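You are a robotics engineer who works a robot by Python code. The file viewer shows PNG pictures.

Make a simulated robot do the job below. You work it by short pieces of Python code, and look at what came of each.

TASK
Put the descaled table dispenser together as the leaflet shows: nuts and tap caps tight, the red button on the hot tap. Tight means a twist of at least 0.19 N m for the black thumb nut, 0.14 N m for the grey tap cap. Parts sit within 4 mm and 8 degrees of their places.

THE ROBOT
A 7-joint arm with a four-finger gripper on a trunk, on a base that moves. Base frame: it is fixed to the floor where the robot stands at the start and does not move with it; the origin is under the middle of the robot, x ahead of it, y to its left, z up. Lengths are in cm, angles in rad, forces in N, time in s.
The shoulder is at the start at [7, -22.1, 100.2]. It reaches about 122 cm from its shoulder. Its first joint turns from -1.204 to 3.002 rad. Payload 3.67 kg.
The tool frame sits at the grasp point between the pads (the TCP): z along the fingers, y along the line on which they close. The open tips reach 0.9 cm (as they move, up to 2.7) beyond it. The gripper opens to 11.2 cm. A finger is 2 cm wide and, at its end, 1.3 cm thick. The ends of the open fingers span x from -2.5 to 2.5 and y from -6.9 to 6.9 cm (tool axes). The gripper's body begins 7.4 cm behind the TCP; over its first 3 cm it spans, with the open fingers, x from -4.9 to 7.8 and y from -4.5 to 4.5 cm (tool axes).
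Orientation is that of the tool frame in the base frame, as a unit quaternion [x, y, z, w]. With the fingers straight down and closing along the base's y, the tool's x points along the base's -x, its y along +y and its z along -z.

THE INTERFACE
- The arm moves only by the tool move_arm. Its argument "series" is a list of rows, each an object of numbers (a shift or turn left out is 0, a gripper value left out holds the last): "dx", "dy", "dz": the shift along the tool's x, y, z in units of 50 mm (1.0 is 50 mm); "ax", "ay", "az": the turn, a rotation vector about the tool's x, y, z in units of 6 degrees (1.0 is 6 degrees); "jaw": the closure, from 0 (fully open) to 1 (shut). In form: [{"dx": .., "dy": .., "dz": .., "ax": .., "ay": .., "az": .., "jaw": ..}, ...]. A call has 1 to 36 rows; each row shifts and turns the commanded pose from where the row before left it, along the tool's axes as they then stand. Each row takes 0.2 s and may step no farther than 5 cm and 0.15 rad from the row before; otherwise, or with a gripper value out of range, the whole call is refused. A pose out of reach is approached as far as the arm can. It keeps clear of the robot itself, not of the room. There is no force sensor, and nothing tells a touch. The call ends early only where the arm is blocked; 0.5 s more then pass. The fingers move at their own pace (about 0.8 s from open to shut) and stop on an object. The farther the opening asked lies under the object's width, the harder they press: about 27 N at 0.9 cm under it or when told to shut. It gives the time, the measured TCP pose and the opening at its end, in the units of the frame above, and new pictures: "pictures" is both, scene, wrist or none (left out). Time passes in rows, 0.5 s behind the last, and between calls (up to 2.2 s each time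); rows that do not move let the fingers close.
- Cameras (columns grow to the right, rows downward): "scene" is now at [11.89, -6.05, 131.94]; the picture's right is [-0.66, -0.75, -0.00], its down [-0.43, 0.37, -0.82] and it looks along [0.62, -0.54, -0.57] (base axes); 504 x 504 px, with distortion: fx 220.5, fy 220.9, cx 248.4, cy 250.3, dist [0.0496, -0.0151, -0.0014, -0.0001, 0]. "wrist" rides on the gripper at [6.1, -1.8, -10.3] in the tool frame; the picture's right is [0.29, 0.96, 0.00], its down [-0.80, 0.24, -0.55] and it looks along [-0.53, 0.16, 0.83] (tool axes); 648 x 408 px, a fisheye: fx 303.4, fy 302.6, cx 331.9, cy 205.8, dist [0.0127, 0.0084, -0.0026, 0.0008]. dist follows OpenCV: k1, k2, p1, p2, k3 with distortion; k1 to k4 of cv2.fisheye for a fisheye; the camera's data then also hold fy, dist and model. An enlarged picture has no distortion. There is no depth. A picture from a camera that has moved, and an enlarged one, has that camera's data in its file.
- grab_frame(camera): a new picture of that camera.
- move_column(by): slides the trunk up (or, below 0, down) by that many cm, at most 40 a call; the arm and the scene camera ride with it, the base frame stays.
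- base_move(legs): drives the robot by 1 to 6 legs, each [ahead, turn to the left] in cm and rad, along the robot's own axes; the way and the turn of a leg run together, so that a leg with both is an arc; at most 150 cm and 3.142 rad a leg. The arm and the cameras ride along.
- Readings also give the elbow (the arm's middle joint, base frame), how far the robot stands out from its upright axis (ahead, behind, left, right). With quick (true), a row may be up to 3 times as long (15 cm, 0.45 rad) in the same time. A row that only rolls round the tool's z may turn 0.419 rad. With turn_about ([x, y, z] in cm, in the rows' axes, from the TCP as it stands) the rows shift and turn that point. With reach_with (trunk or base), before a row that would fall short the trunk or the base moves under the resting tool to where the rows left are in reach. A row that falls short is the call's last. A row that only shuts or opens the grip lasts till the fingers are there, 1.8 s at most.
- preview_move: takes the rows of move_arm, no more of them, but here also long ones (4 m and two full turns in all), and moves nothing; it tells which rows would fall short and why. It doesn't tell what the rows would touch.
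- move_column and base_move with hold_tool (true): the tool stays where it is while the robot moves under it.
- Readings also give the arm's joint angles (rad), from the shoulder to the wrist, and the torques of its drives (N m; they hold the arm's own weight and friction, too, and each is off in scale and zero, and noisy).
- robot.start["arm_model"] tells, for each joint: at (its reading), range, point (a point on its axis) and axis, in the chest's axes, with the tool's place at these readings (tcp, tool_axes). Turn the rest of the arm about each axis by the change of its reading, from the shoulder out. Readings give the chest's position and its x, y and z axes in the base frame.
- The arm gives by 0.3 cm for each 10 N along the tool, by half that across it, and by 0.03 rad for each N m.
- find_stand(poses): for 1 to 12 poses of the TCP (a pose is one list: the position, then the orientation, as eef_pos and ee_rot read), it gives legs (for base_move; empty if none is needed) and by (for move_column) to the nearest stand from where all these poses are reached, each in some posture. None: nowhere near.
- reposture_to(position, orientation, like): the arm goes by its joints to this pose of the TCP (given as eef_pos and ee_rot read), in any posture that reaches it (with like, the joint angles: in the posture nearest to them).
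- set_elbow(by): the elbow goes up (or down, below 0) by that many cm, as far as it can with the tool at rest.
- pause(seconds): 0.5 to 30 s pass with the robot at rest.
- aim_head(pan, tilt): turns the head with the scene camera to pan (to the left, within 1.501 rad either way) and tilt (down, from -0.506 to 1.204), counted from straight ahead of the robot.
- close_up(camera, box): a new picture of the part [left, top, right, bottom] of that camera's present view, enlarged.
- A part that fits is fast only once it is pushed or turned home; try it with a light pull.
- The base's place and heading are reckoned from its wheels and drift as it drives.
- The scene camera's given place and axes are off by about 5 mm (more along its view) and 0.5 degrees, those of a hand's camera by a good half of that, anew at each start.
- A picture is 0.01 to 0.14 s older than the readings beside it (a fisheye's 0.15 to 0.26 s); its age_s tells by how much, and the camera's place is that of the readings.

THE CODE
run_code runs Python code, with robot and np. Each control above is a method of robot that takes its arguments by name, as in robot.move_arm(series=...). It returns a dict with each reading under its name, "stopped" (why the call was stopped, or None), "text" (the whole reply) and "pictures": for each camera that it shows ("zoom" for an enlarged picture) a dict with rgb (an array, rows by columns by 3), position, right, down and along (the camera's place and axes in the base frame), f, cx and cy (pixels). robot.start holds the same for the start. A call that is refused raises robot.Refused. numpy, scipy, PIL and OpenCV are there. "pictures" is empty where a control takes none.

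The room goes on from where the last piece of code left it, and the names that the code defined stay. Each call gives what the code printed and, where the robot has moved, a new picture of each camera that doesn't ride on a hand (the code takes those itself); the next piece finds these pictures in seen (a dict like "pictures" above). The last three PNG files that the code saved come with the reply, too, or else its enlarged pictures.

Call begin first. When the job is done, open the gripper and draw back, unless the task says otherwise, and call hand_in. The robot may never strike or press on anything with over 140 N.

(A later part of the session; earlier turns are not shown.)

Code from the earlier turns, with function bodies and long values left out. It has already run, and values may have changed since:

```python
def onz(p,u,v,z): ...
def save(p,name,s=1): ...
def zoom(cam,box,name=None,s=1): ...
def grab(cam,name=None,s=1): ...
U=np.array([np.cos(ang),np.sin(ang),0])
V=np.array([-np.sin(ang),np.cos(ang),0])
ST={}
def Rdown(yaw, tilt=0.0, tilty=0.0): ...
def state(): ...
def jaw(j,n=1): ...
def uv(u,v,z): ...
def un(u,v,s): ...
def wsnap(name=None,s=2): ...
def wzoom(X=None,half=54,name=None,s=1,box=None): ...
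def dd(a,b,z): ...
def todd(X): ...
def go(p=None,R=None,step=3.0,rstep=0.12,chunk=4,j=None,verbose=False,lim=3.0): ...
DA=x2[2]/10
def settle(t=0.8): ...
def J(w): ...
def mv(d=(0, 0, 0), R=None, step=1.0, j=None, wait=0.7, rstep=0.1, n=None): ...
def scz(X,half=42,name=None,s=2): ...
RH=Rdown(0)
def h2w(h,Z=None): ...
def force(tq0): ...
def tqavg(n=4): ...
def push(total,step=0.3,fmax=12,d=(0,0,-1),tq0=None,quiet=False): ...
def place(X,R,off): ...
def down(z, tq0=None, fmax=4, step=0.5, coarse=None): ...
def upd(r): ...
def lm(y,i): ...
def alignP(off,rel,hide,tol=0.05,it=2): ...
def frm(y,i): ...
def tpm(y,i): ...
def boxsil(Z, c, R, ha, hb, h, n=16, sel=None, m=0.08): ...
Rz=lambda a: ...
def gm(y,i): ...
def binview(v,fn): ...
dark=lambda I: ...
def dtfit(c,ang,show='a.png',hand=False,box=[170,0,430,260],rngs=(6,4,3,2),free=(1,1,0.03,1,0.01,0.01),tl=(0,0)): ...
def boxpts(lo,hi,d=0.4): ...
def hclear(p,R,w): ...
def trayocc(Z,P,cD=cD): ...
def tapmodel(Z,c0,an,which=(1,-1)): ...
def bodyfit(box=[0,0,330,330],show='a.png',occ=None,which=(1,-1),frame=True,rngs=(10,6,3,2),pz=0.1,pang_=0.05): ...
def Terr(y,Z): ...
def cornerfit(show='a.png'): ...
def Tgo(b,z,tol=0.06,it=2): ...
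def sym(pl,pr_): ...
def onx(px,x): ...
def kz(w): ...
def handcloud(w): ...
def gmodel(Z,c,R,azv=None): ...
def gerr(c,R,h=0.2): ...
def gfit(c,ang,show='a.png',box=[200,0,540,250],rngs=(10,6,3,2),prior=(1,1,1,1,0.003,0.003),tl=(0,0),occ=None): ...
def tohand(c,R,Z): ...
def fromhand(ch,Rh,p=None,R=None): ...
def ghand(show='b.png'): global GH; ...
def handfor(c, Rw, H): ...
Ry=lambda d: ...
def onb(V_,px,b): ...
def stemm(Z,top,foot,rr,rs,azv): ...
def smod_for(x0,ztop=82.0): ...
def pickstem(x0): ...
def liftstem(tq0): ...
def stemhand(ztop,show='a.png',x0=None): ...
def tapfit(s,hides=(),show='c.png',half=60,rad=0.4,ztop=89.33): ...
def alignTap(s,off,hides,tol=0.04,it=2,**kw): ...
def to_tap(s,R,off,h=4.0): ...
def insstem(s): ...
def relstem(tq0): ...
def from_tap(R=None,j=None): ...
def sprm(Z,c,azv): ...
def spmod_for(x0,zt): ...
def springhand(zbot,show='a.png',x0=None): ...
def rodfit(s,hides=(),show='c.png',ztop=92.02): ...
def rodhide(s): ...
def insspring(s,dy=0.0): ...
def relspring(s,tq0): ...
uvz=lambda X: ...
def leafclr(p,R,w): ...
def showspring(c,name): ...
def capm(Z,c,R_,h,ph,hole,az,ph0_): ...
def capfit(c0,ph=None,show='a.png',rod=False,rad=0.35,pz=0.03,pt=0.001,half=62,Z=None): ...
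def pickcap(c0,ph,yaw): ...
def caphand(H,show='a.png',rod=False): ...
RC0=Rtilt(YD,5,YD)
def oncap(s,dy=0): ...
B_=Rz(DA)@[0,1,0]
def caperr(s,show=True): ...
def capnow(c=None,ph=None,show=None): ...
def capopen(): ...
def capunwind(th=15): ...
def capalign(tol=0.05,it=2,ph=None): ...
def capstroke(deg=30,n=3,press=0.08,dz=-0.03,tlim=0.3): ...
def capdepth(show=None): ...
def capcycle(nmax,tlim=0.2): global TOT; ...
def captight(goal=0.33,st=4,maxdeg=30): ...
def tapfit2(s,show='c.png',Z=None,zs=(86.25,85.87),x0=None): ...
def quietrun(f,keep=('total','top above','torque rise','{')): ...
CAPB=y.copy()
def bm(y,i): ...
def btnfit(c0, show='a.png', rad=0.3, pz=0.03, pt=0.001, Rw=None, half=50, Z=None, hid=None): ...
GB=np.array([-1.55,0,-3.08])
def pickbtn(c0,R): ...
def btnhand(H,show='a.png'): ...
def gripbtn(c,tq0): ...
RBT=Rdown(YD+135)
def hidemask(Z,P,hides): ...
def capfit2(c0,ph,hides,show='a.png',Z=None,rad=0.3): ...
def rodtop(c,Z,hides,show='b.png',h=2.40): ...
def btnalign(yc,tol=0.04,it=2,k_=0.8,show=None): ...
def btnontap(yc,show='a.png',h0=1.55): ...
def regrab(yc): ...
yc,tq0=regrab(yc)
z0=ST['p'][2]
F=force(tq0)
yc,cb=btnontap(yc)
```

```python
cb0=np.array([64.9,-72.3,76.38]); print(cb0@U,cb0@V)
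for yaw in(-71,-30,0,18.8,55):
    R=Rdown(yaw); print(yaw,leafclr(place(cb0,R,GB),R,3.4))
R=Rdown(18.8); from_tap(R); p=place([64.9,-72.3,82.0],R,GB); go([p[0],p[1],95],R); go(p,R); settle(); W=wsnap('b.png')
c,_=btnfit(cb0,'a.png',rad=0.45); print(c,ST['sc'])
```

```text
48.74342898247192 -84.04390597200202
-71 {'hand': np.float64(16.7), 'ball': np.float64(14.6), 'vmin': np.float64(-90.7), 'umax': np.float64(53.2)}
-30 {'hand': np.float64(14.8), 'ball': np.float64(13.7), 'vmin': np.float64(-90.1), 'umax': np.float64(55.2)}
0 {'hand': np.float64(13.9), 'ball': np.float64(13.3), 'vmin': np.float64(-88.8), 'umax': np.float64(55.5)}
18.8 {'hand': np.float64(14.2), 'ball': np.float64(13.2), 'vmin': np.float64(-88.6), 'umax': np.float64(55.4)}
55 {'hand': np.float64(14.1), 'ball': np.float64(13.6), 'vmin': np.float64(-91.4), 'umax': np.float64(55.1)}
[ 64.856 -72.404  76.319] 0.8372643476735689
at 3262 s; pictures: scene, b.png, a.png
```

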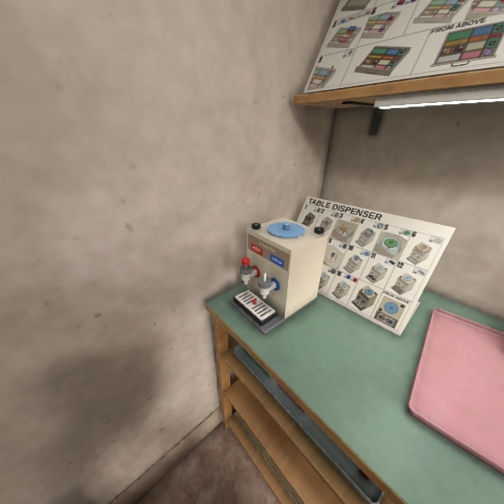

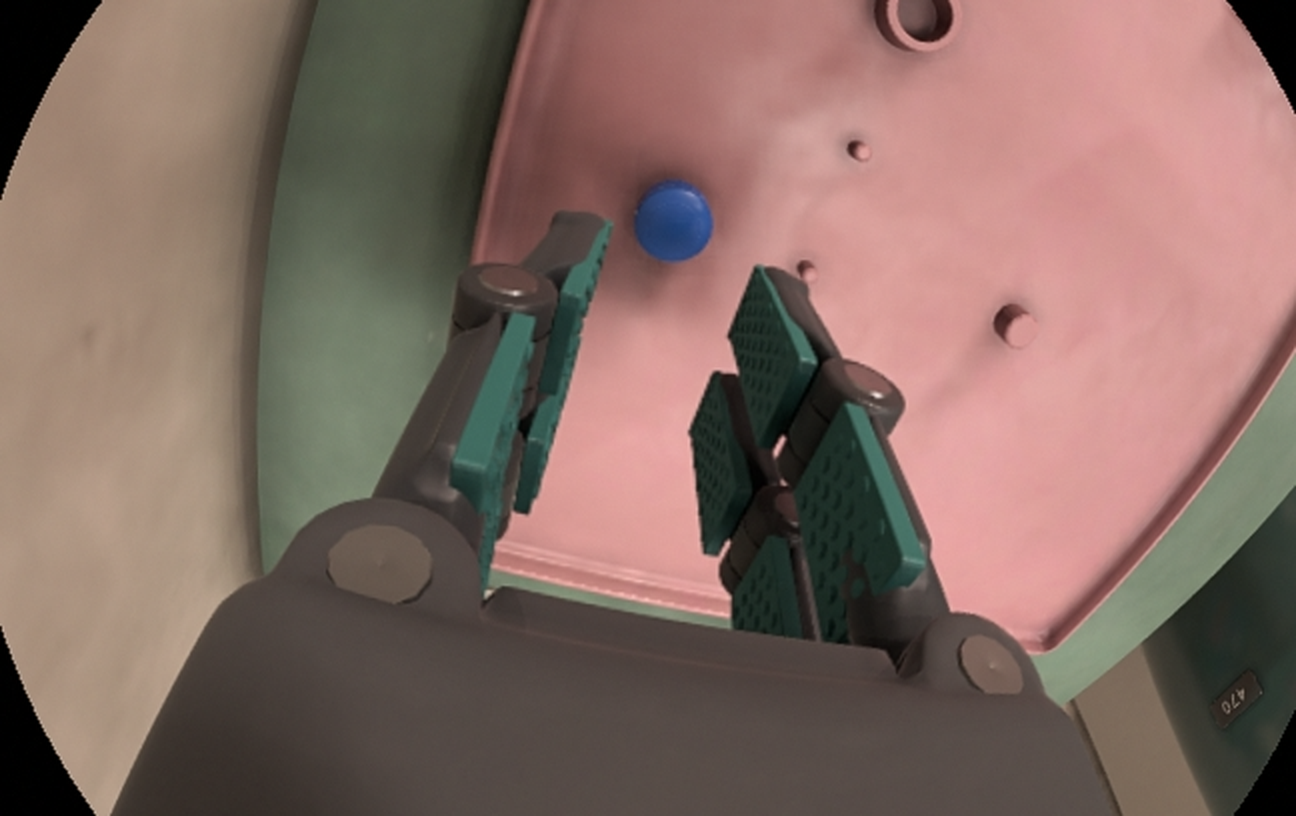

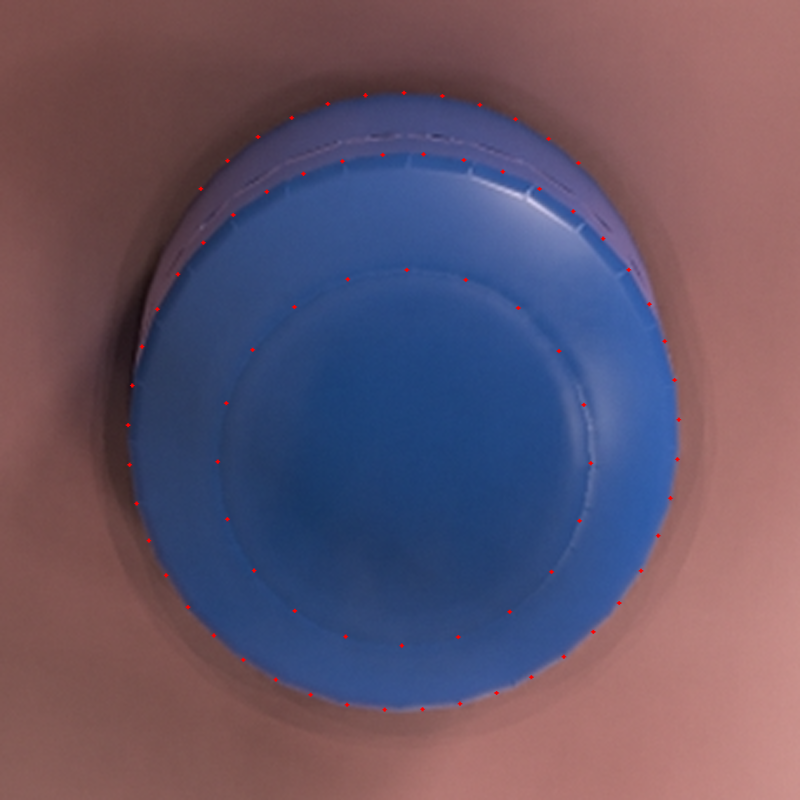

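```python
for px in[(804,267),(856,149)]:
    q=onz(W,*un(*px,2),76.38); print(RH@R.T@(q-c))
q=RH@R.T@(onz(W,*un(804,267,2),76.38)-c); assert abs(q[1])>4.0
cBl,tq0=pickbtn(c[:2],R); BH=gripbtn(cBl,tq0); print(ST['w'])
```

```text
[0.25  4.658 0.061]
[-4.08   4.721  0.061]
btn [ 64.788 -72.423  76.384] 0.76 err [-0.103  0.143 -1.089] tilt [-1.7 -1.1]
btn [ 64.833 -72.404  76.354] 0.74 err [-0.026  0.022 -0.69 ] tilt [-1.9 -1.7]
btn [ 64.833 -72.366  76.357] 0.74 err [-0.029 -0.051 -0.579] tilt [-2.3 -1.1]
err [ 0.017  0.036 -0.005]
w 2.39 [ 0.1  0.1 -0.4]
in hand [-1.553 -0.012 -3.031]
button in hand [-1.535 -0.005 -3.08 ] world tilt [-0.2  0.3] sc 0.70
2.39
at 3283 s; pictures: scene, a.png
```

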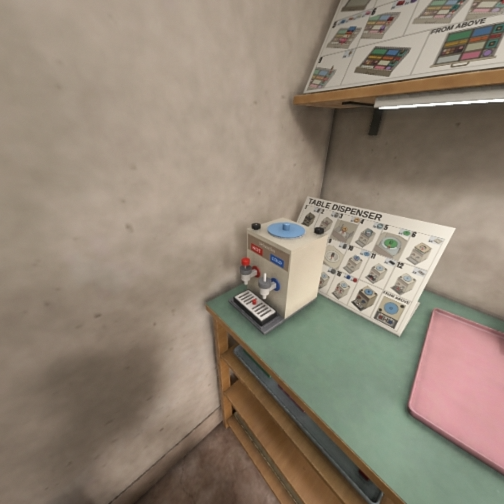

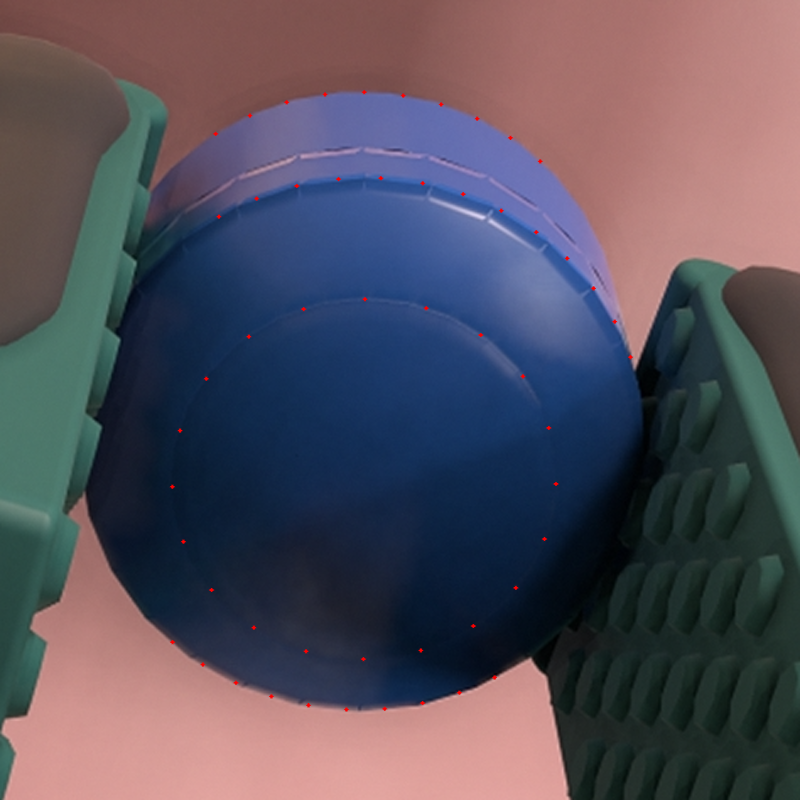

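```python
offB=BH[0].copy(); p=place(dd(-4.1,11.65,91.1),RBT,offB); Q=todd(p+handcloud(3.4)@RH@RBT.T); k=Q[:,2]<93.5; print('to red button',np.hypot(Q[k,0]-4,Q[k,1]-11.65).min()-1.2,hclear(p,RBT,3.4))
to_tap(-1,RBT,offB,7.8); BH=btnhand(BH,None); offB=BH[0].copy(); HB=[(offB[0],offB[1],1.25,offB[2],offB[2]+1.3)]
yc=capfit2(dd(-4.15,11.65,89.62),CAPB[3],HB); Z=ST['Z']; print(todd(yc[:3]),np.degrees(yc[3])%30,ST['sc'],ST['n'])
yr,sc,n=rodtop(yc,Z,HB); print(todd(np.r_[yr,0]),sc,n); ROFF=yr-yc[:2]; print('rod offset (a,b)',(Rz(-DA)@np.r_[ROFF,0])[:2],'button err',yr-h2w(offB,Z)[:2])
```

```text
to red button 1.9456290490988473 {'hot': 2.75, 'cold': 1.92, 'body': 0.73, 'nut': 6.69, 'lid': 3.58, 'zmin': 91.31}
button in hand [-1.534 -0.    -3.078] world tilt [-0.1 -0.5] sc 0.63
[-4.024 11.711 89.611] 10.01824235380241 0.8900652205057221 53
[-4.    11.684  0.   ] 0.709101417394775 30
rod offset (a,b) [ 0.024 -0.027] button err [-0.006  0.102]
at 3297 s; pictures: scene, a.png, b.png
```

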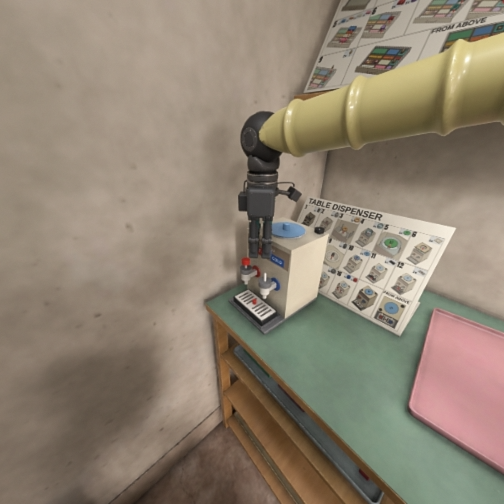

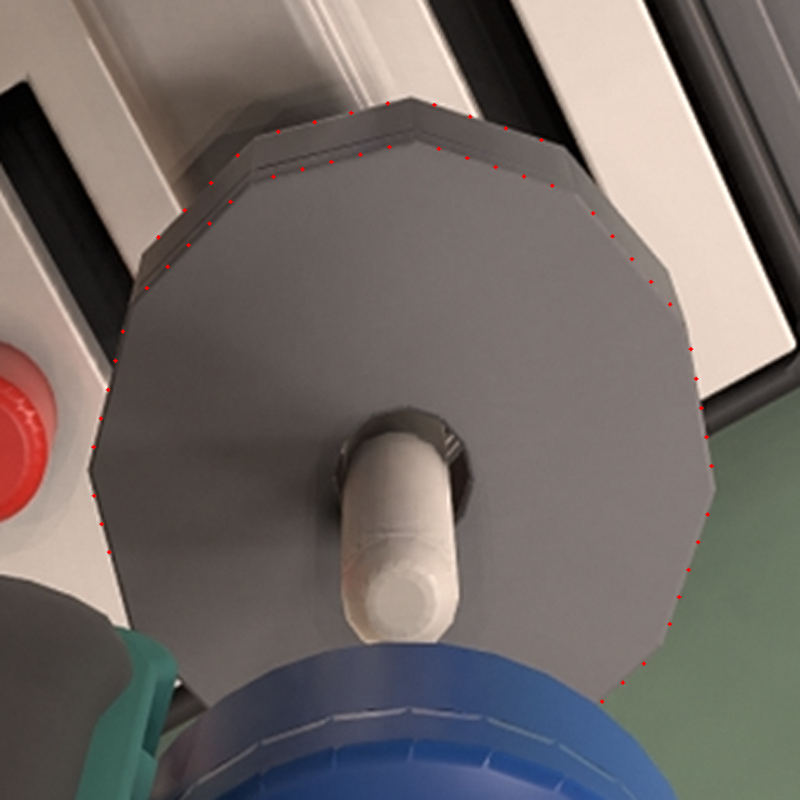

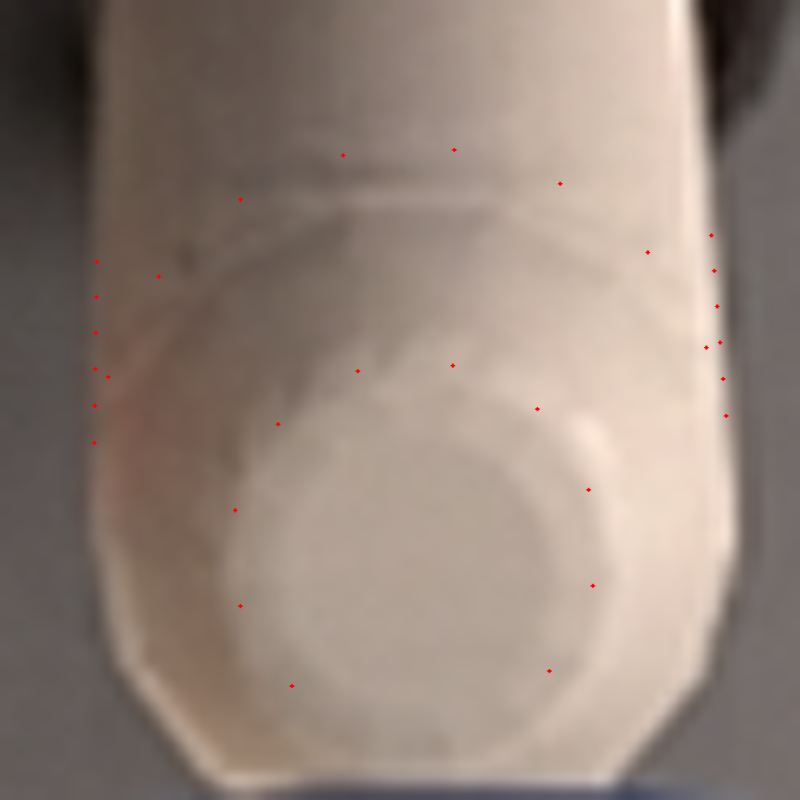

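```python
yc,h=btnalign(yc,0.08,1)
down(ST['p'][2]-(h-4.3),step=0.6,fmax=2.5); yc,h=btnalign(yc,0.07,2)
down(ST['p'][2]-(h-2.7),step=0.4,fmax=2.5); yc,h=btnalign(yc,0.05,3); print(hclear(ST['p'],ST['R'],2.4))
tq0=tqavg(2); push(h-1.45,0.12,fmax=2.5,tq0=tq0); yc,h=btnalign(yc,0.05,0,show='a.png')
```

```text
cap [-4.026 11.711 89.617] 0.89 55 err [-0.014  0.106] button above cap 7.63 tilt [ 2.1 -3.1]
cap [-4.025 11.707 89.619] 0.92 55 err [0.003 0.072] button above cap 7.59 tilt [ 2.1 -3.1]
cap [-4.015 11.604 89.632] 0.85 48 err [ 0.051 -0.057] button above cap 4.33 tilt [ 1.6 -4.7]
cap [-3.957 11.567 89.604] 0.85 44 err [-0.035  0.001] button above cap 4.24 tilt [ 1.9 -3.8]
cap [-4.086 11.647 89.622] 0.79 41 err [-0.059  0.006] button above cap 2.75 tilt [ 2.  -4.5]
cap [-4.068 11.57  89.612] 0.83 41 err [ 0.028 -0.032] button above cap 2.65 tilt [ 1.9 -4. ]
{'hot': 3.91, 'cold': 3.08, 'body': 1.04, 'nut': 7.0, 'lid': 3.85, 'zmin': 92.46}
  cmd 0.12 went 0.20 p [104.7  -25.05  95.14] F [-0.1 -0.1  0.1] M [ 0.03 -0.03 -0.  ] w 2.39
  cmd 0.24 went 0.13 p [104.73 -25.12  95.21] F [-0.1 -0.   0.2] M [-0.01  0.02 -0.01] w 2.39
  cmd 0.36 went 0.21 p [104.69 -25.2   95.13] F [-0.  -0.2  0. ] M [ 0.03 -0.04 -0.01] w 2.39
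  cmd 0.48 went 0.42 p [104.65 -24.98  94.92] F [-0.1 -0.2 -0.1] M [ 0.06 -0.02 -0.  ] w 2.39
  cmd 0.60 went 0.59 p [104.73 -25.13  94.75] F [0.1 0.1 0.1] M [-0.03  0.03  0.01] w 2.39
  cmd 0.72 went 0.67 p [104.68 -25.18  94.67] F [-0.2 -0.2  0.4] M [ 0.06 -0.08 -0.01] w 2.39
  cmd 0.84 went 0.87 p [104.85 -25.14  94.47] F [ 0.   0.3 -0.1] M [-0.04 -0.02 -0.01] w 2.39
  cmd 0.96 went 0.88 p [104.71 -25.21  94.46] F [-0.5 -0.3  0.3] M [ 0.06 -0.09 -0.02] w 2.39
  cmd 1.08 went 0.93 p [104.77 -25.16  94.41] F [ 0.2  0.2 -0.2] M [-0.04  0.03 -0.01] w 2.39
  cmd 1.20 went 1.16 p [104.67 -25.08  94.18] F [-0.1  0.  -0.4] M [ 0.01 -0.06  0.  ] w 2.39
cap [-4.198 11.582 89.609] 0.82 35 err [0.049 0.015] button above cap 1.50 tilt [ 0.9 -5. ]
at 3321 s; pictures: scene, a.png
```

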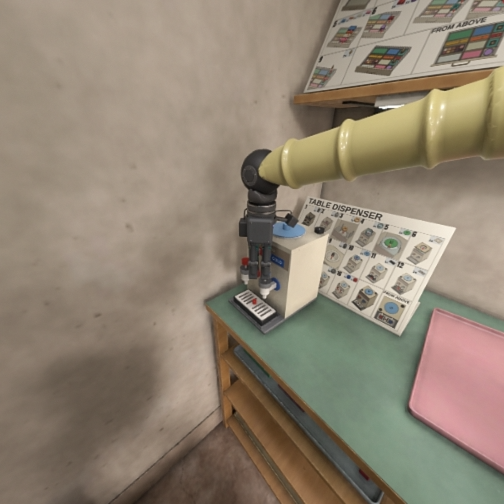

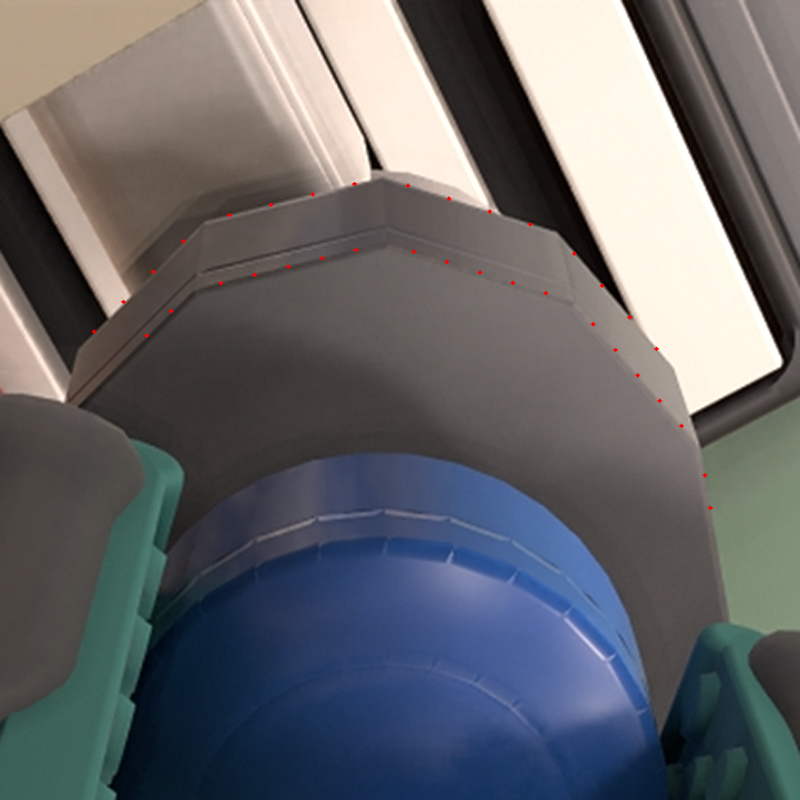

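```python
push(1.0,0.1,fmax=13.3,tq0=tq0); yc,cb=btnontap(yc,None)
F=force(tq0); mv([0,0,-F[2]/21]); tqavg(2); print('eased',force(tq0)[:3].round(1)); z0=ST['p'][2]
for k in range(6):
    mv([0,0,0.09],wait=0.5); tqavg(2); F=force(tq0); print('up %.2f'%(ST['p'][2]-z0),'F',F[:3].round(1),end=' '); yc,cb=btnontap(yc,None,h0=1.58)
    if F[2]>3.3: break
```

```text
cmd 0.10 went -0.09 p [104.81 -25.09  94.27] F [ 0.5 -0.7 -5. ] M [-0.09 -0.11 -0.02] w 2.39
  cmd 0.20 went -0.09 p [104.81 -25.12  94.27] F [ 0.5 -0.2 -4.9] M [-0.09 -0.04 -0.01] w 2.39
  cmd 0.30 went -0.08 p [104.81 -25.12  94.26] F [ 0.1 -0.  -6.9] M [-0.03 -0.03 -0.01] w 2.39
  cmd 0.40 went -0.07 p [104.81 -25.12  94.25] F [ 0.2 -0.  -9.1] M [ 0.04  0.   -0.01] w 2.39
  cmd 0.50 went -0.07 p [104.8  -25.12  94.25] F [  0.4   0.  -11.1] M [ 0.02  0.02 -0.  ] w 2.39
  cmd 0.60 went -0.06 p [104.8  -25.12  94.24] F [  0.3   0.1 -13.2] M [ 0.04  0.03 -0.  ] w 2.39
  cmd 0.70 went 0.14 p [104.82 -25.13  94.04] F [  0.    0.1 -13.5] M [ 0.18 -0.08 -0.04] w 2.39
button above cap 1.48 off [ 0.02 -0.08] tilt [-0.1 -0.1] sc 0.65
eased [-0.2 -0.  -0.1]
up -0.01 F [ 0.  -0.4  1.3] button above cap 1.60 off [ 0.03 -0.09] tilt [-0.2 -0.3] sc 0.64
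up 0.01 F [ 0.2 -0.9  4.8] button above cap 1.62 off [ 0.04 -0.1 ] tilt [-0.2 -0.4] sc 0.65
at 3333 s; pictures: scene, 6856_zoom.png, 6866_zoom.png, 6872_zoom.png
```

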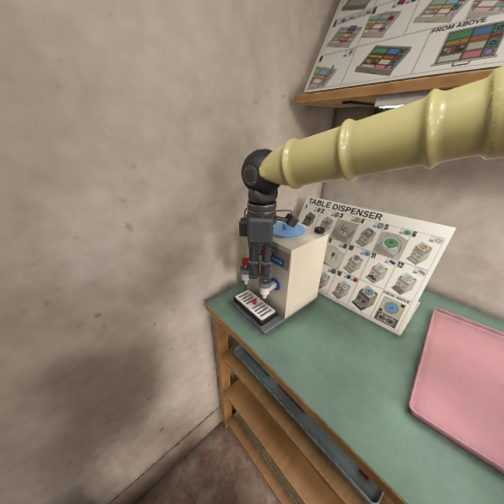

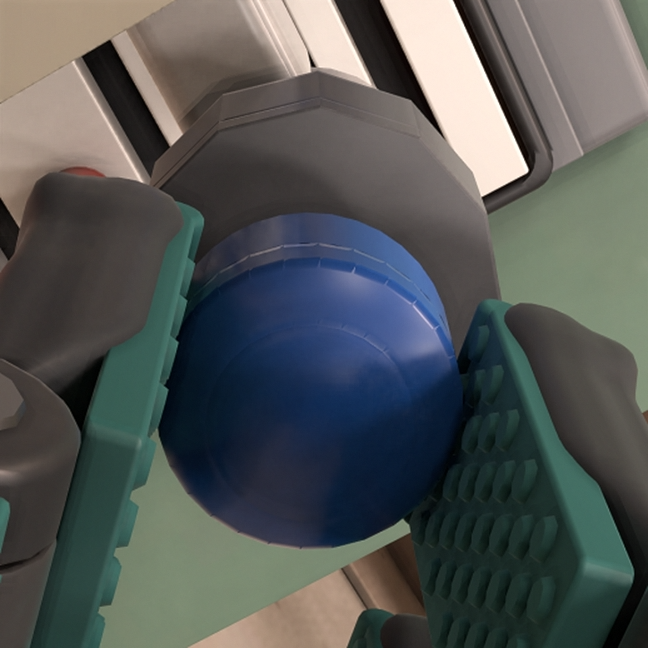

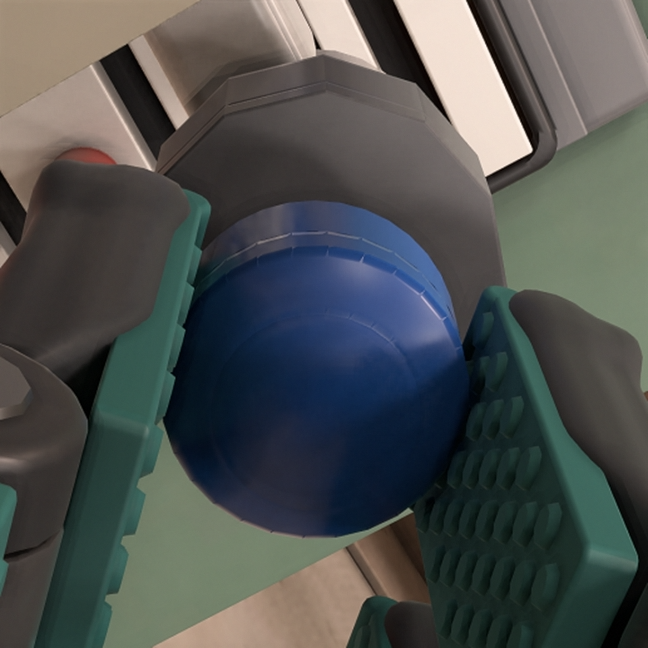

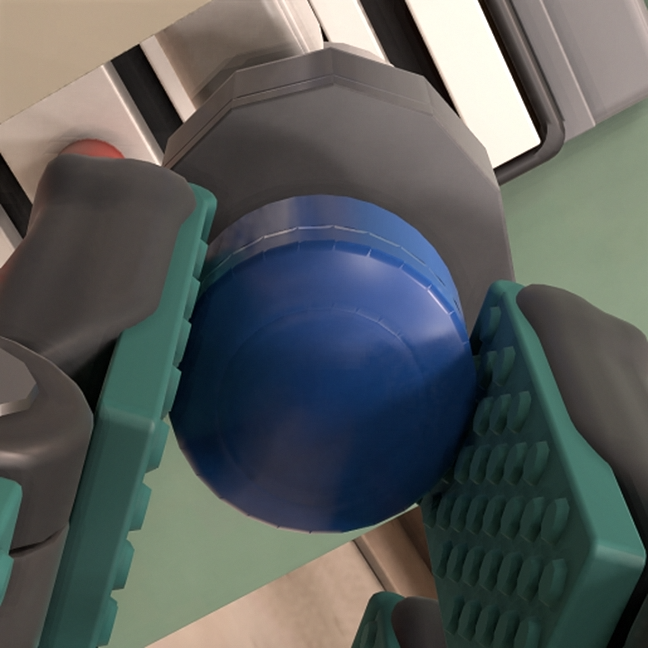

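```python
mv([0,0,-0.3]); tqavg(2); print(force(tq0)[:3].round(1)); push(0.3,0.15,fmax=7,tq0=tq0)
F=force(tq0); mv([0,0,-F[2]/21]); tqavg(2); print(force(tq0)[:3].round(1))
jaw(J(2.9)); jaw(J(3.3)); settle(0.6); mv([0,0,3.0]); yc,cb=btnontap(yc,None)
mv(1.5*B_+[0,0,2.5]); from_tap(RC0,j=0); settle(); state()
Sz=scz(dd(0,11.46,89),24,'a.png',2); Sz=scz(dd(0,4,89),62,'b.png',2)
```

```text
[-0.2  0.4 -1.5]
  cmd 0.15 went 0.02 p [104.63 -25.18  94.12] F [-0.2  0.1 -4.5] M [-0.07  0.04 -0.02] w 2.39
  cmd 0.30 went 0.04 p [104.65 -25.14  94.1 ] F [ 0.1  0.4 -7.5] M [ 0.01 -0.08 -0.03] w 2.3
[-0.1  0.5 -1.6]
button above cap 1.57 off [-0.03 -0.09] tilt [-0.1 -0.1] sc 0.75
t 3355.8 p [ 71.08 -46.54  99.07] yaw -80.17 zaxis [ 0.015 -0.081 -0.997] w 11.15 
  q [ 2.656  0.637  0.897  2.066 -0.874 -1.321  1.388] tq [ 28.57 -10.46  12.38 -13.9   -0.01   0.19  -0.22] elbow [23.53, -40.59, 129.87] chest [53.79, 9.63, 92.28]
at 3356 s; pictures: scene, a.png, b.png
```

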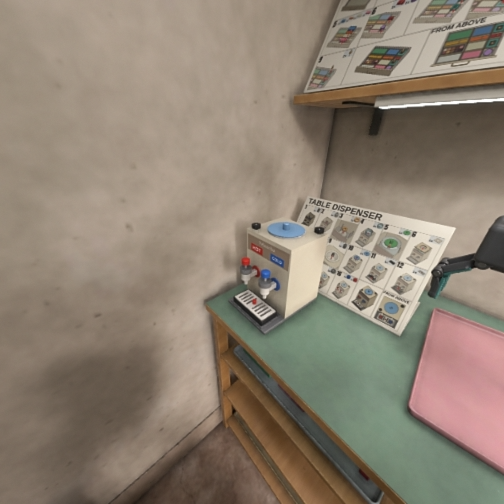

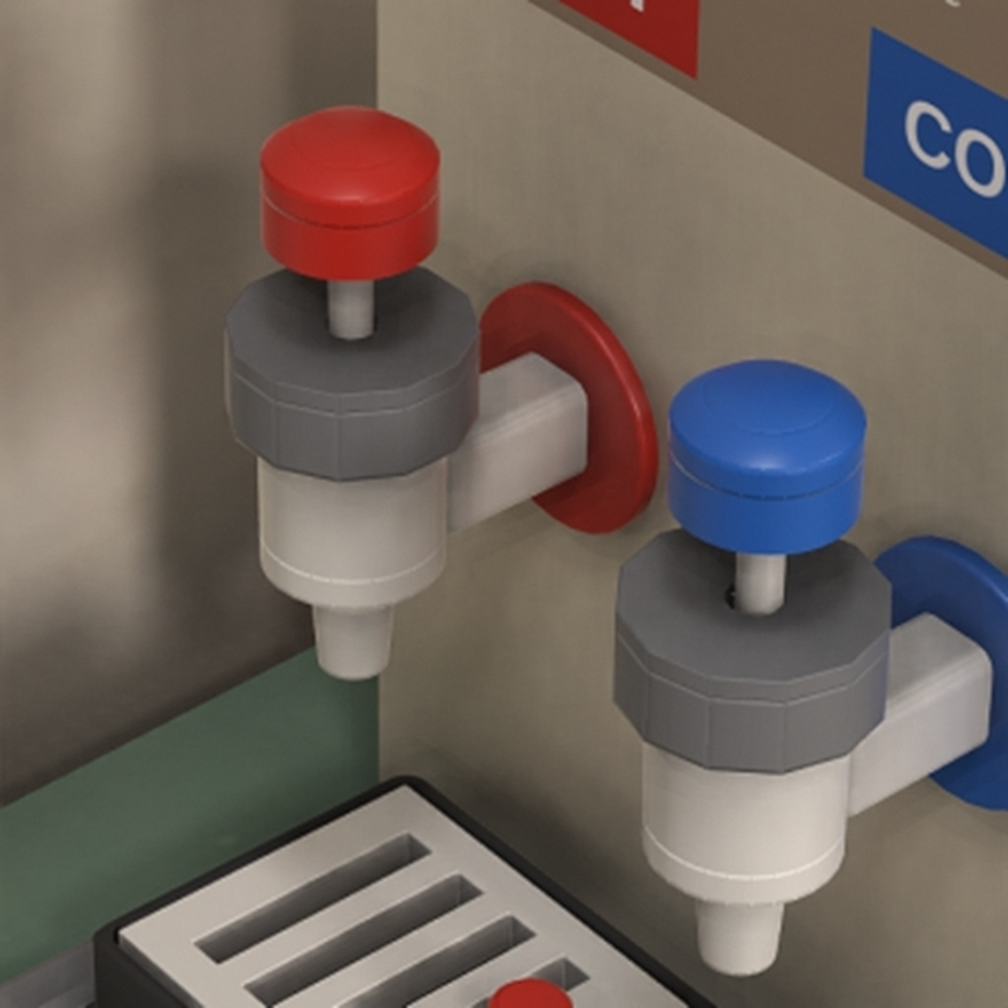

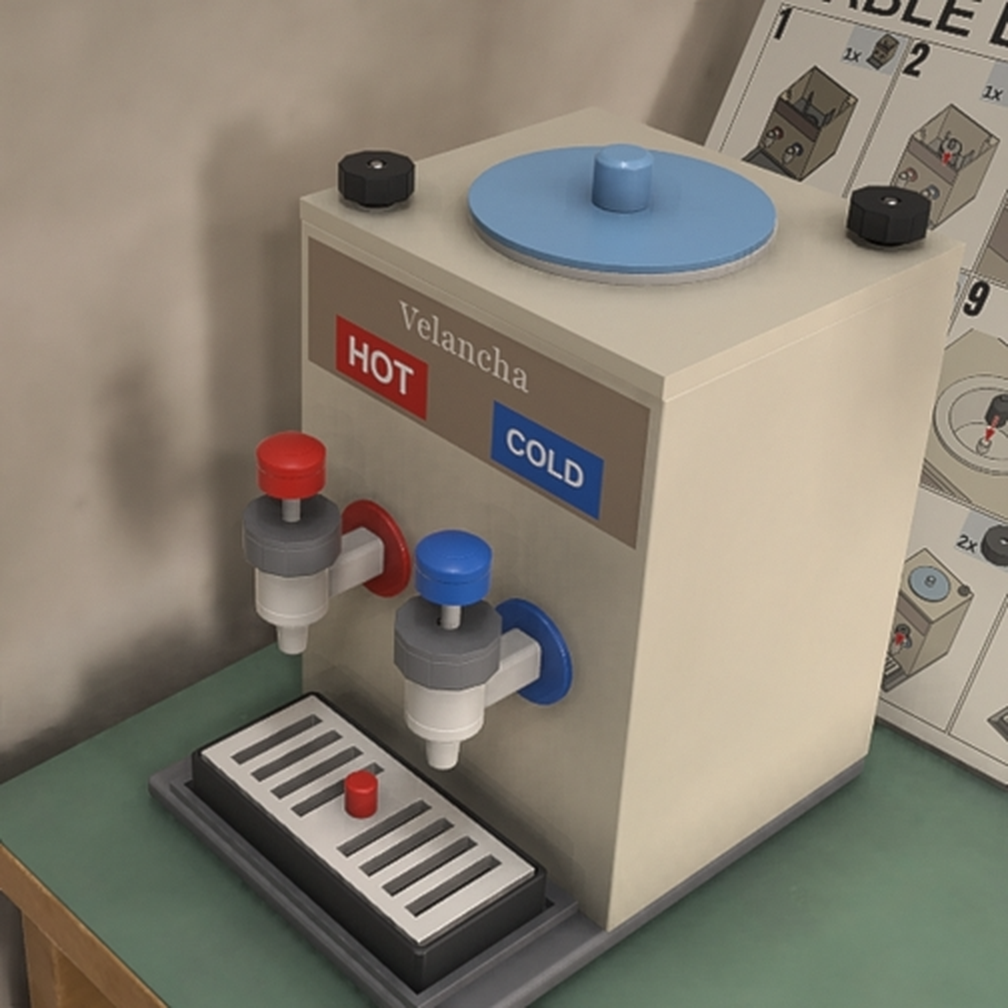

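```python
go(uv(45,-55,104),RC0); settle()
Zl=zoom('scene',[350,295,382,327],'a.png',2)
r=robot.aim_head(pan=-0.3,tilt=0.65); upd(r); S=grab('scene'); save(S,'b.png',2)
W=wsnap('c.png')
```

```text
at 3360 s; pictures: scene, a.png, b.png, c.png
```

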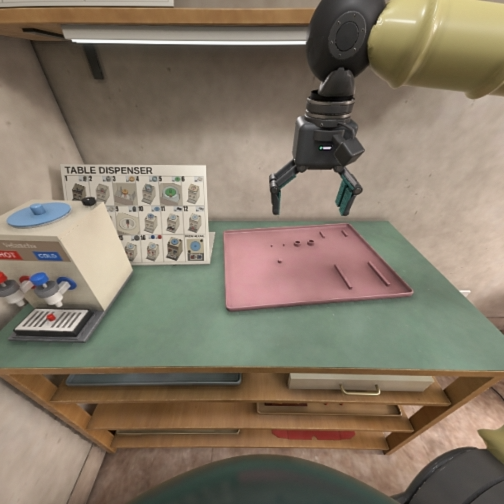

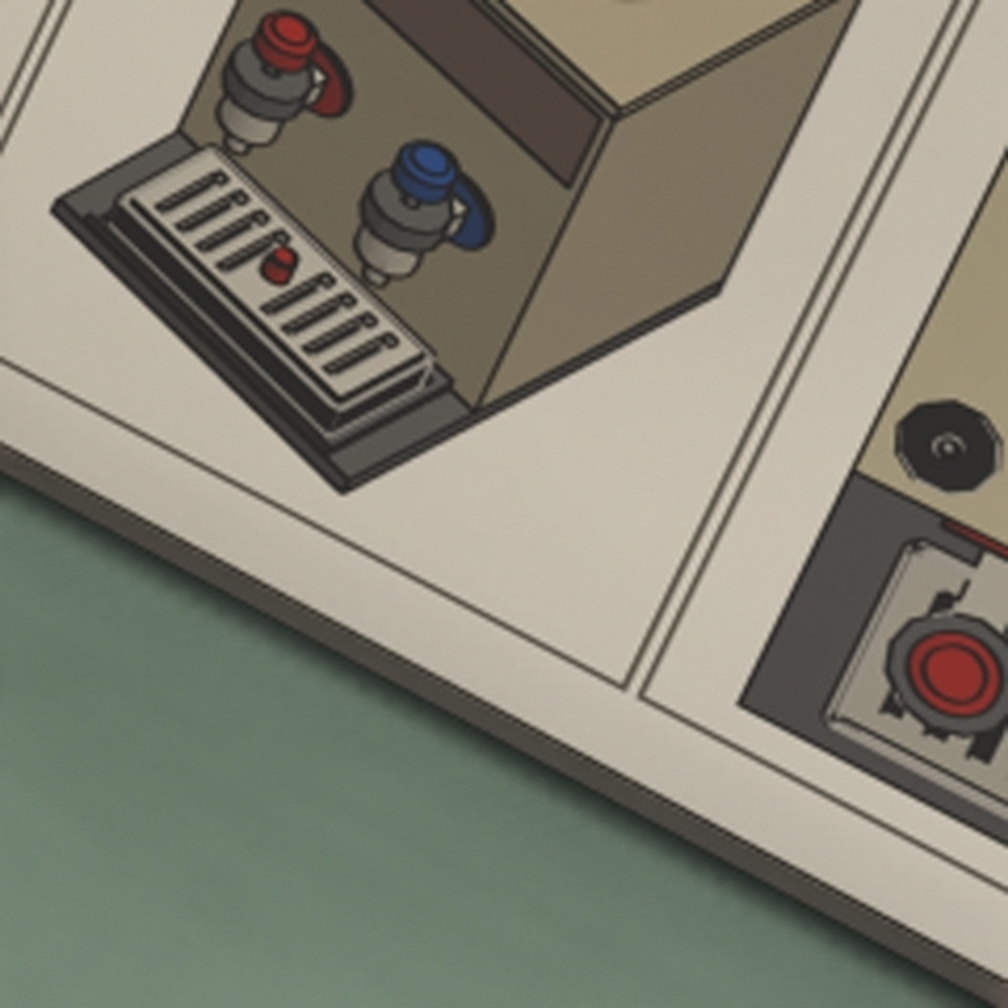

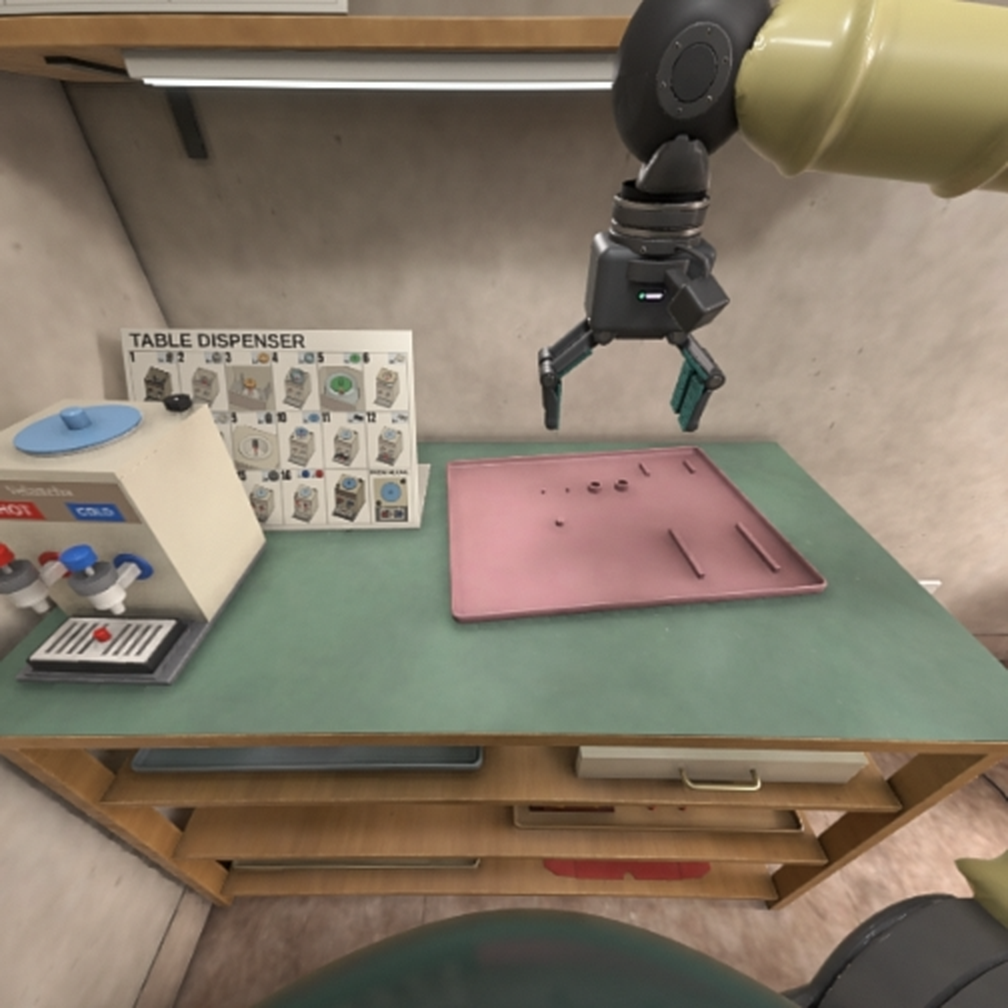

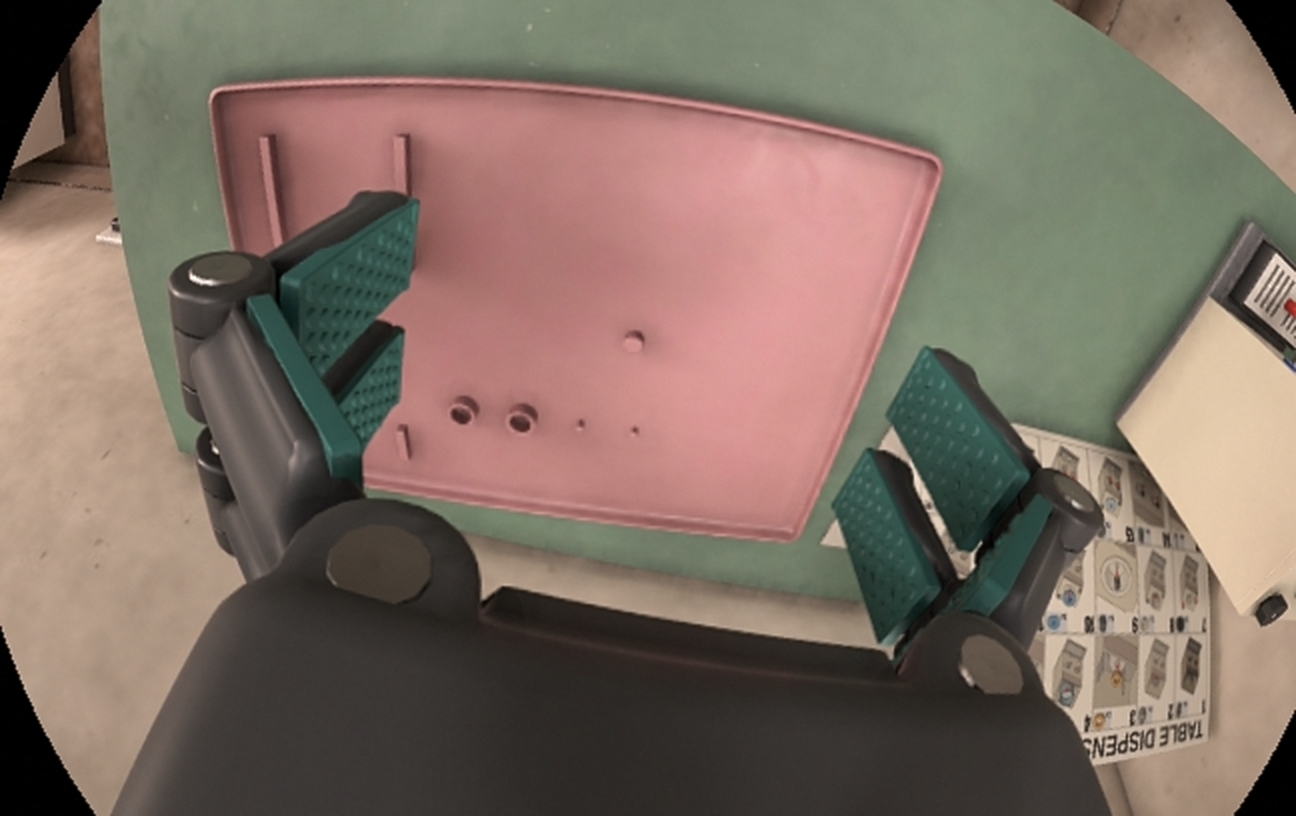

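Request:
hand_in()

```text
Handed in.
```

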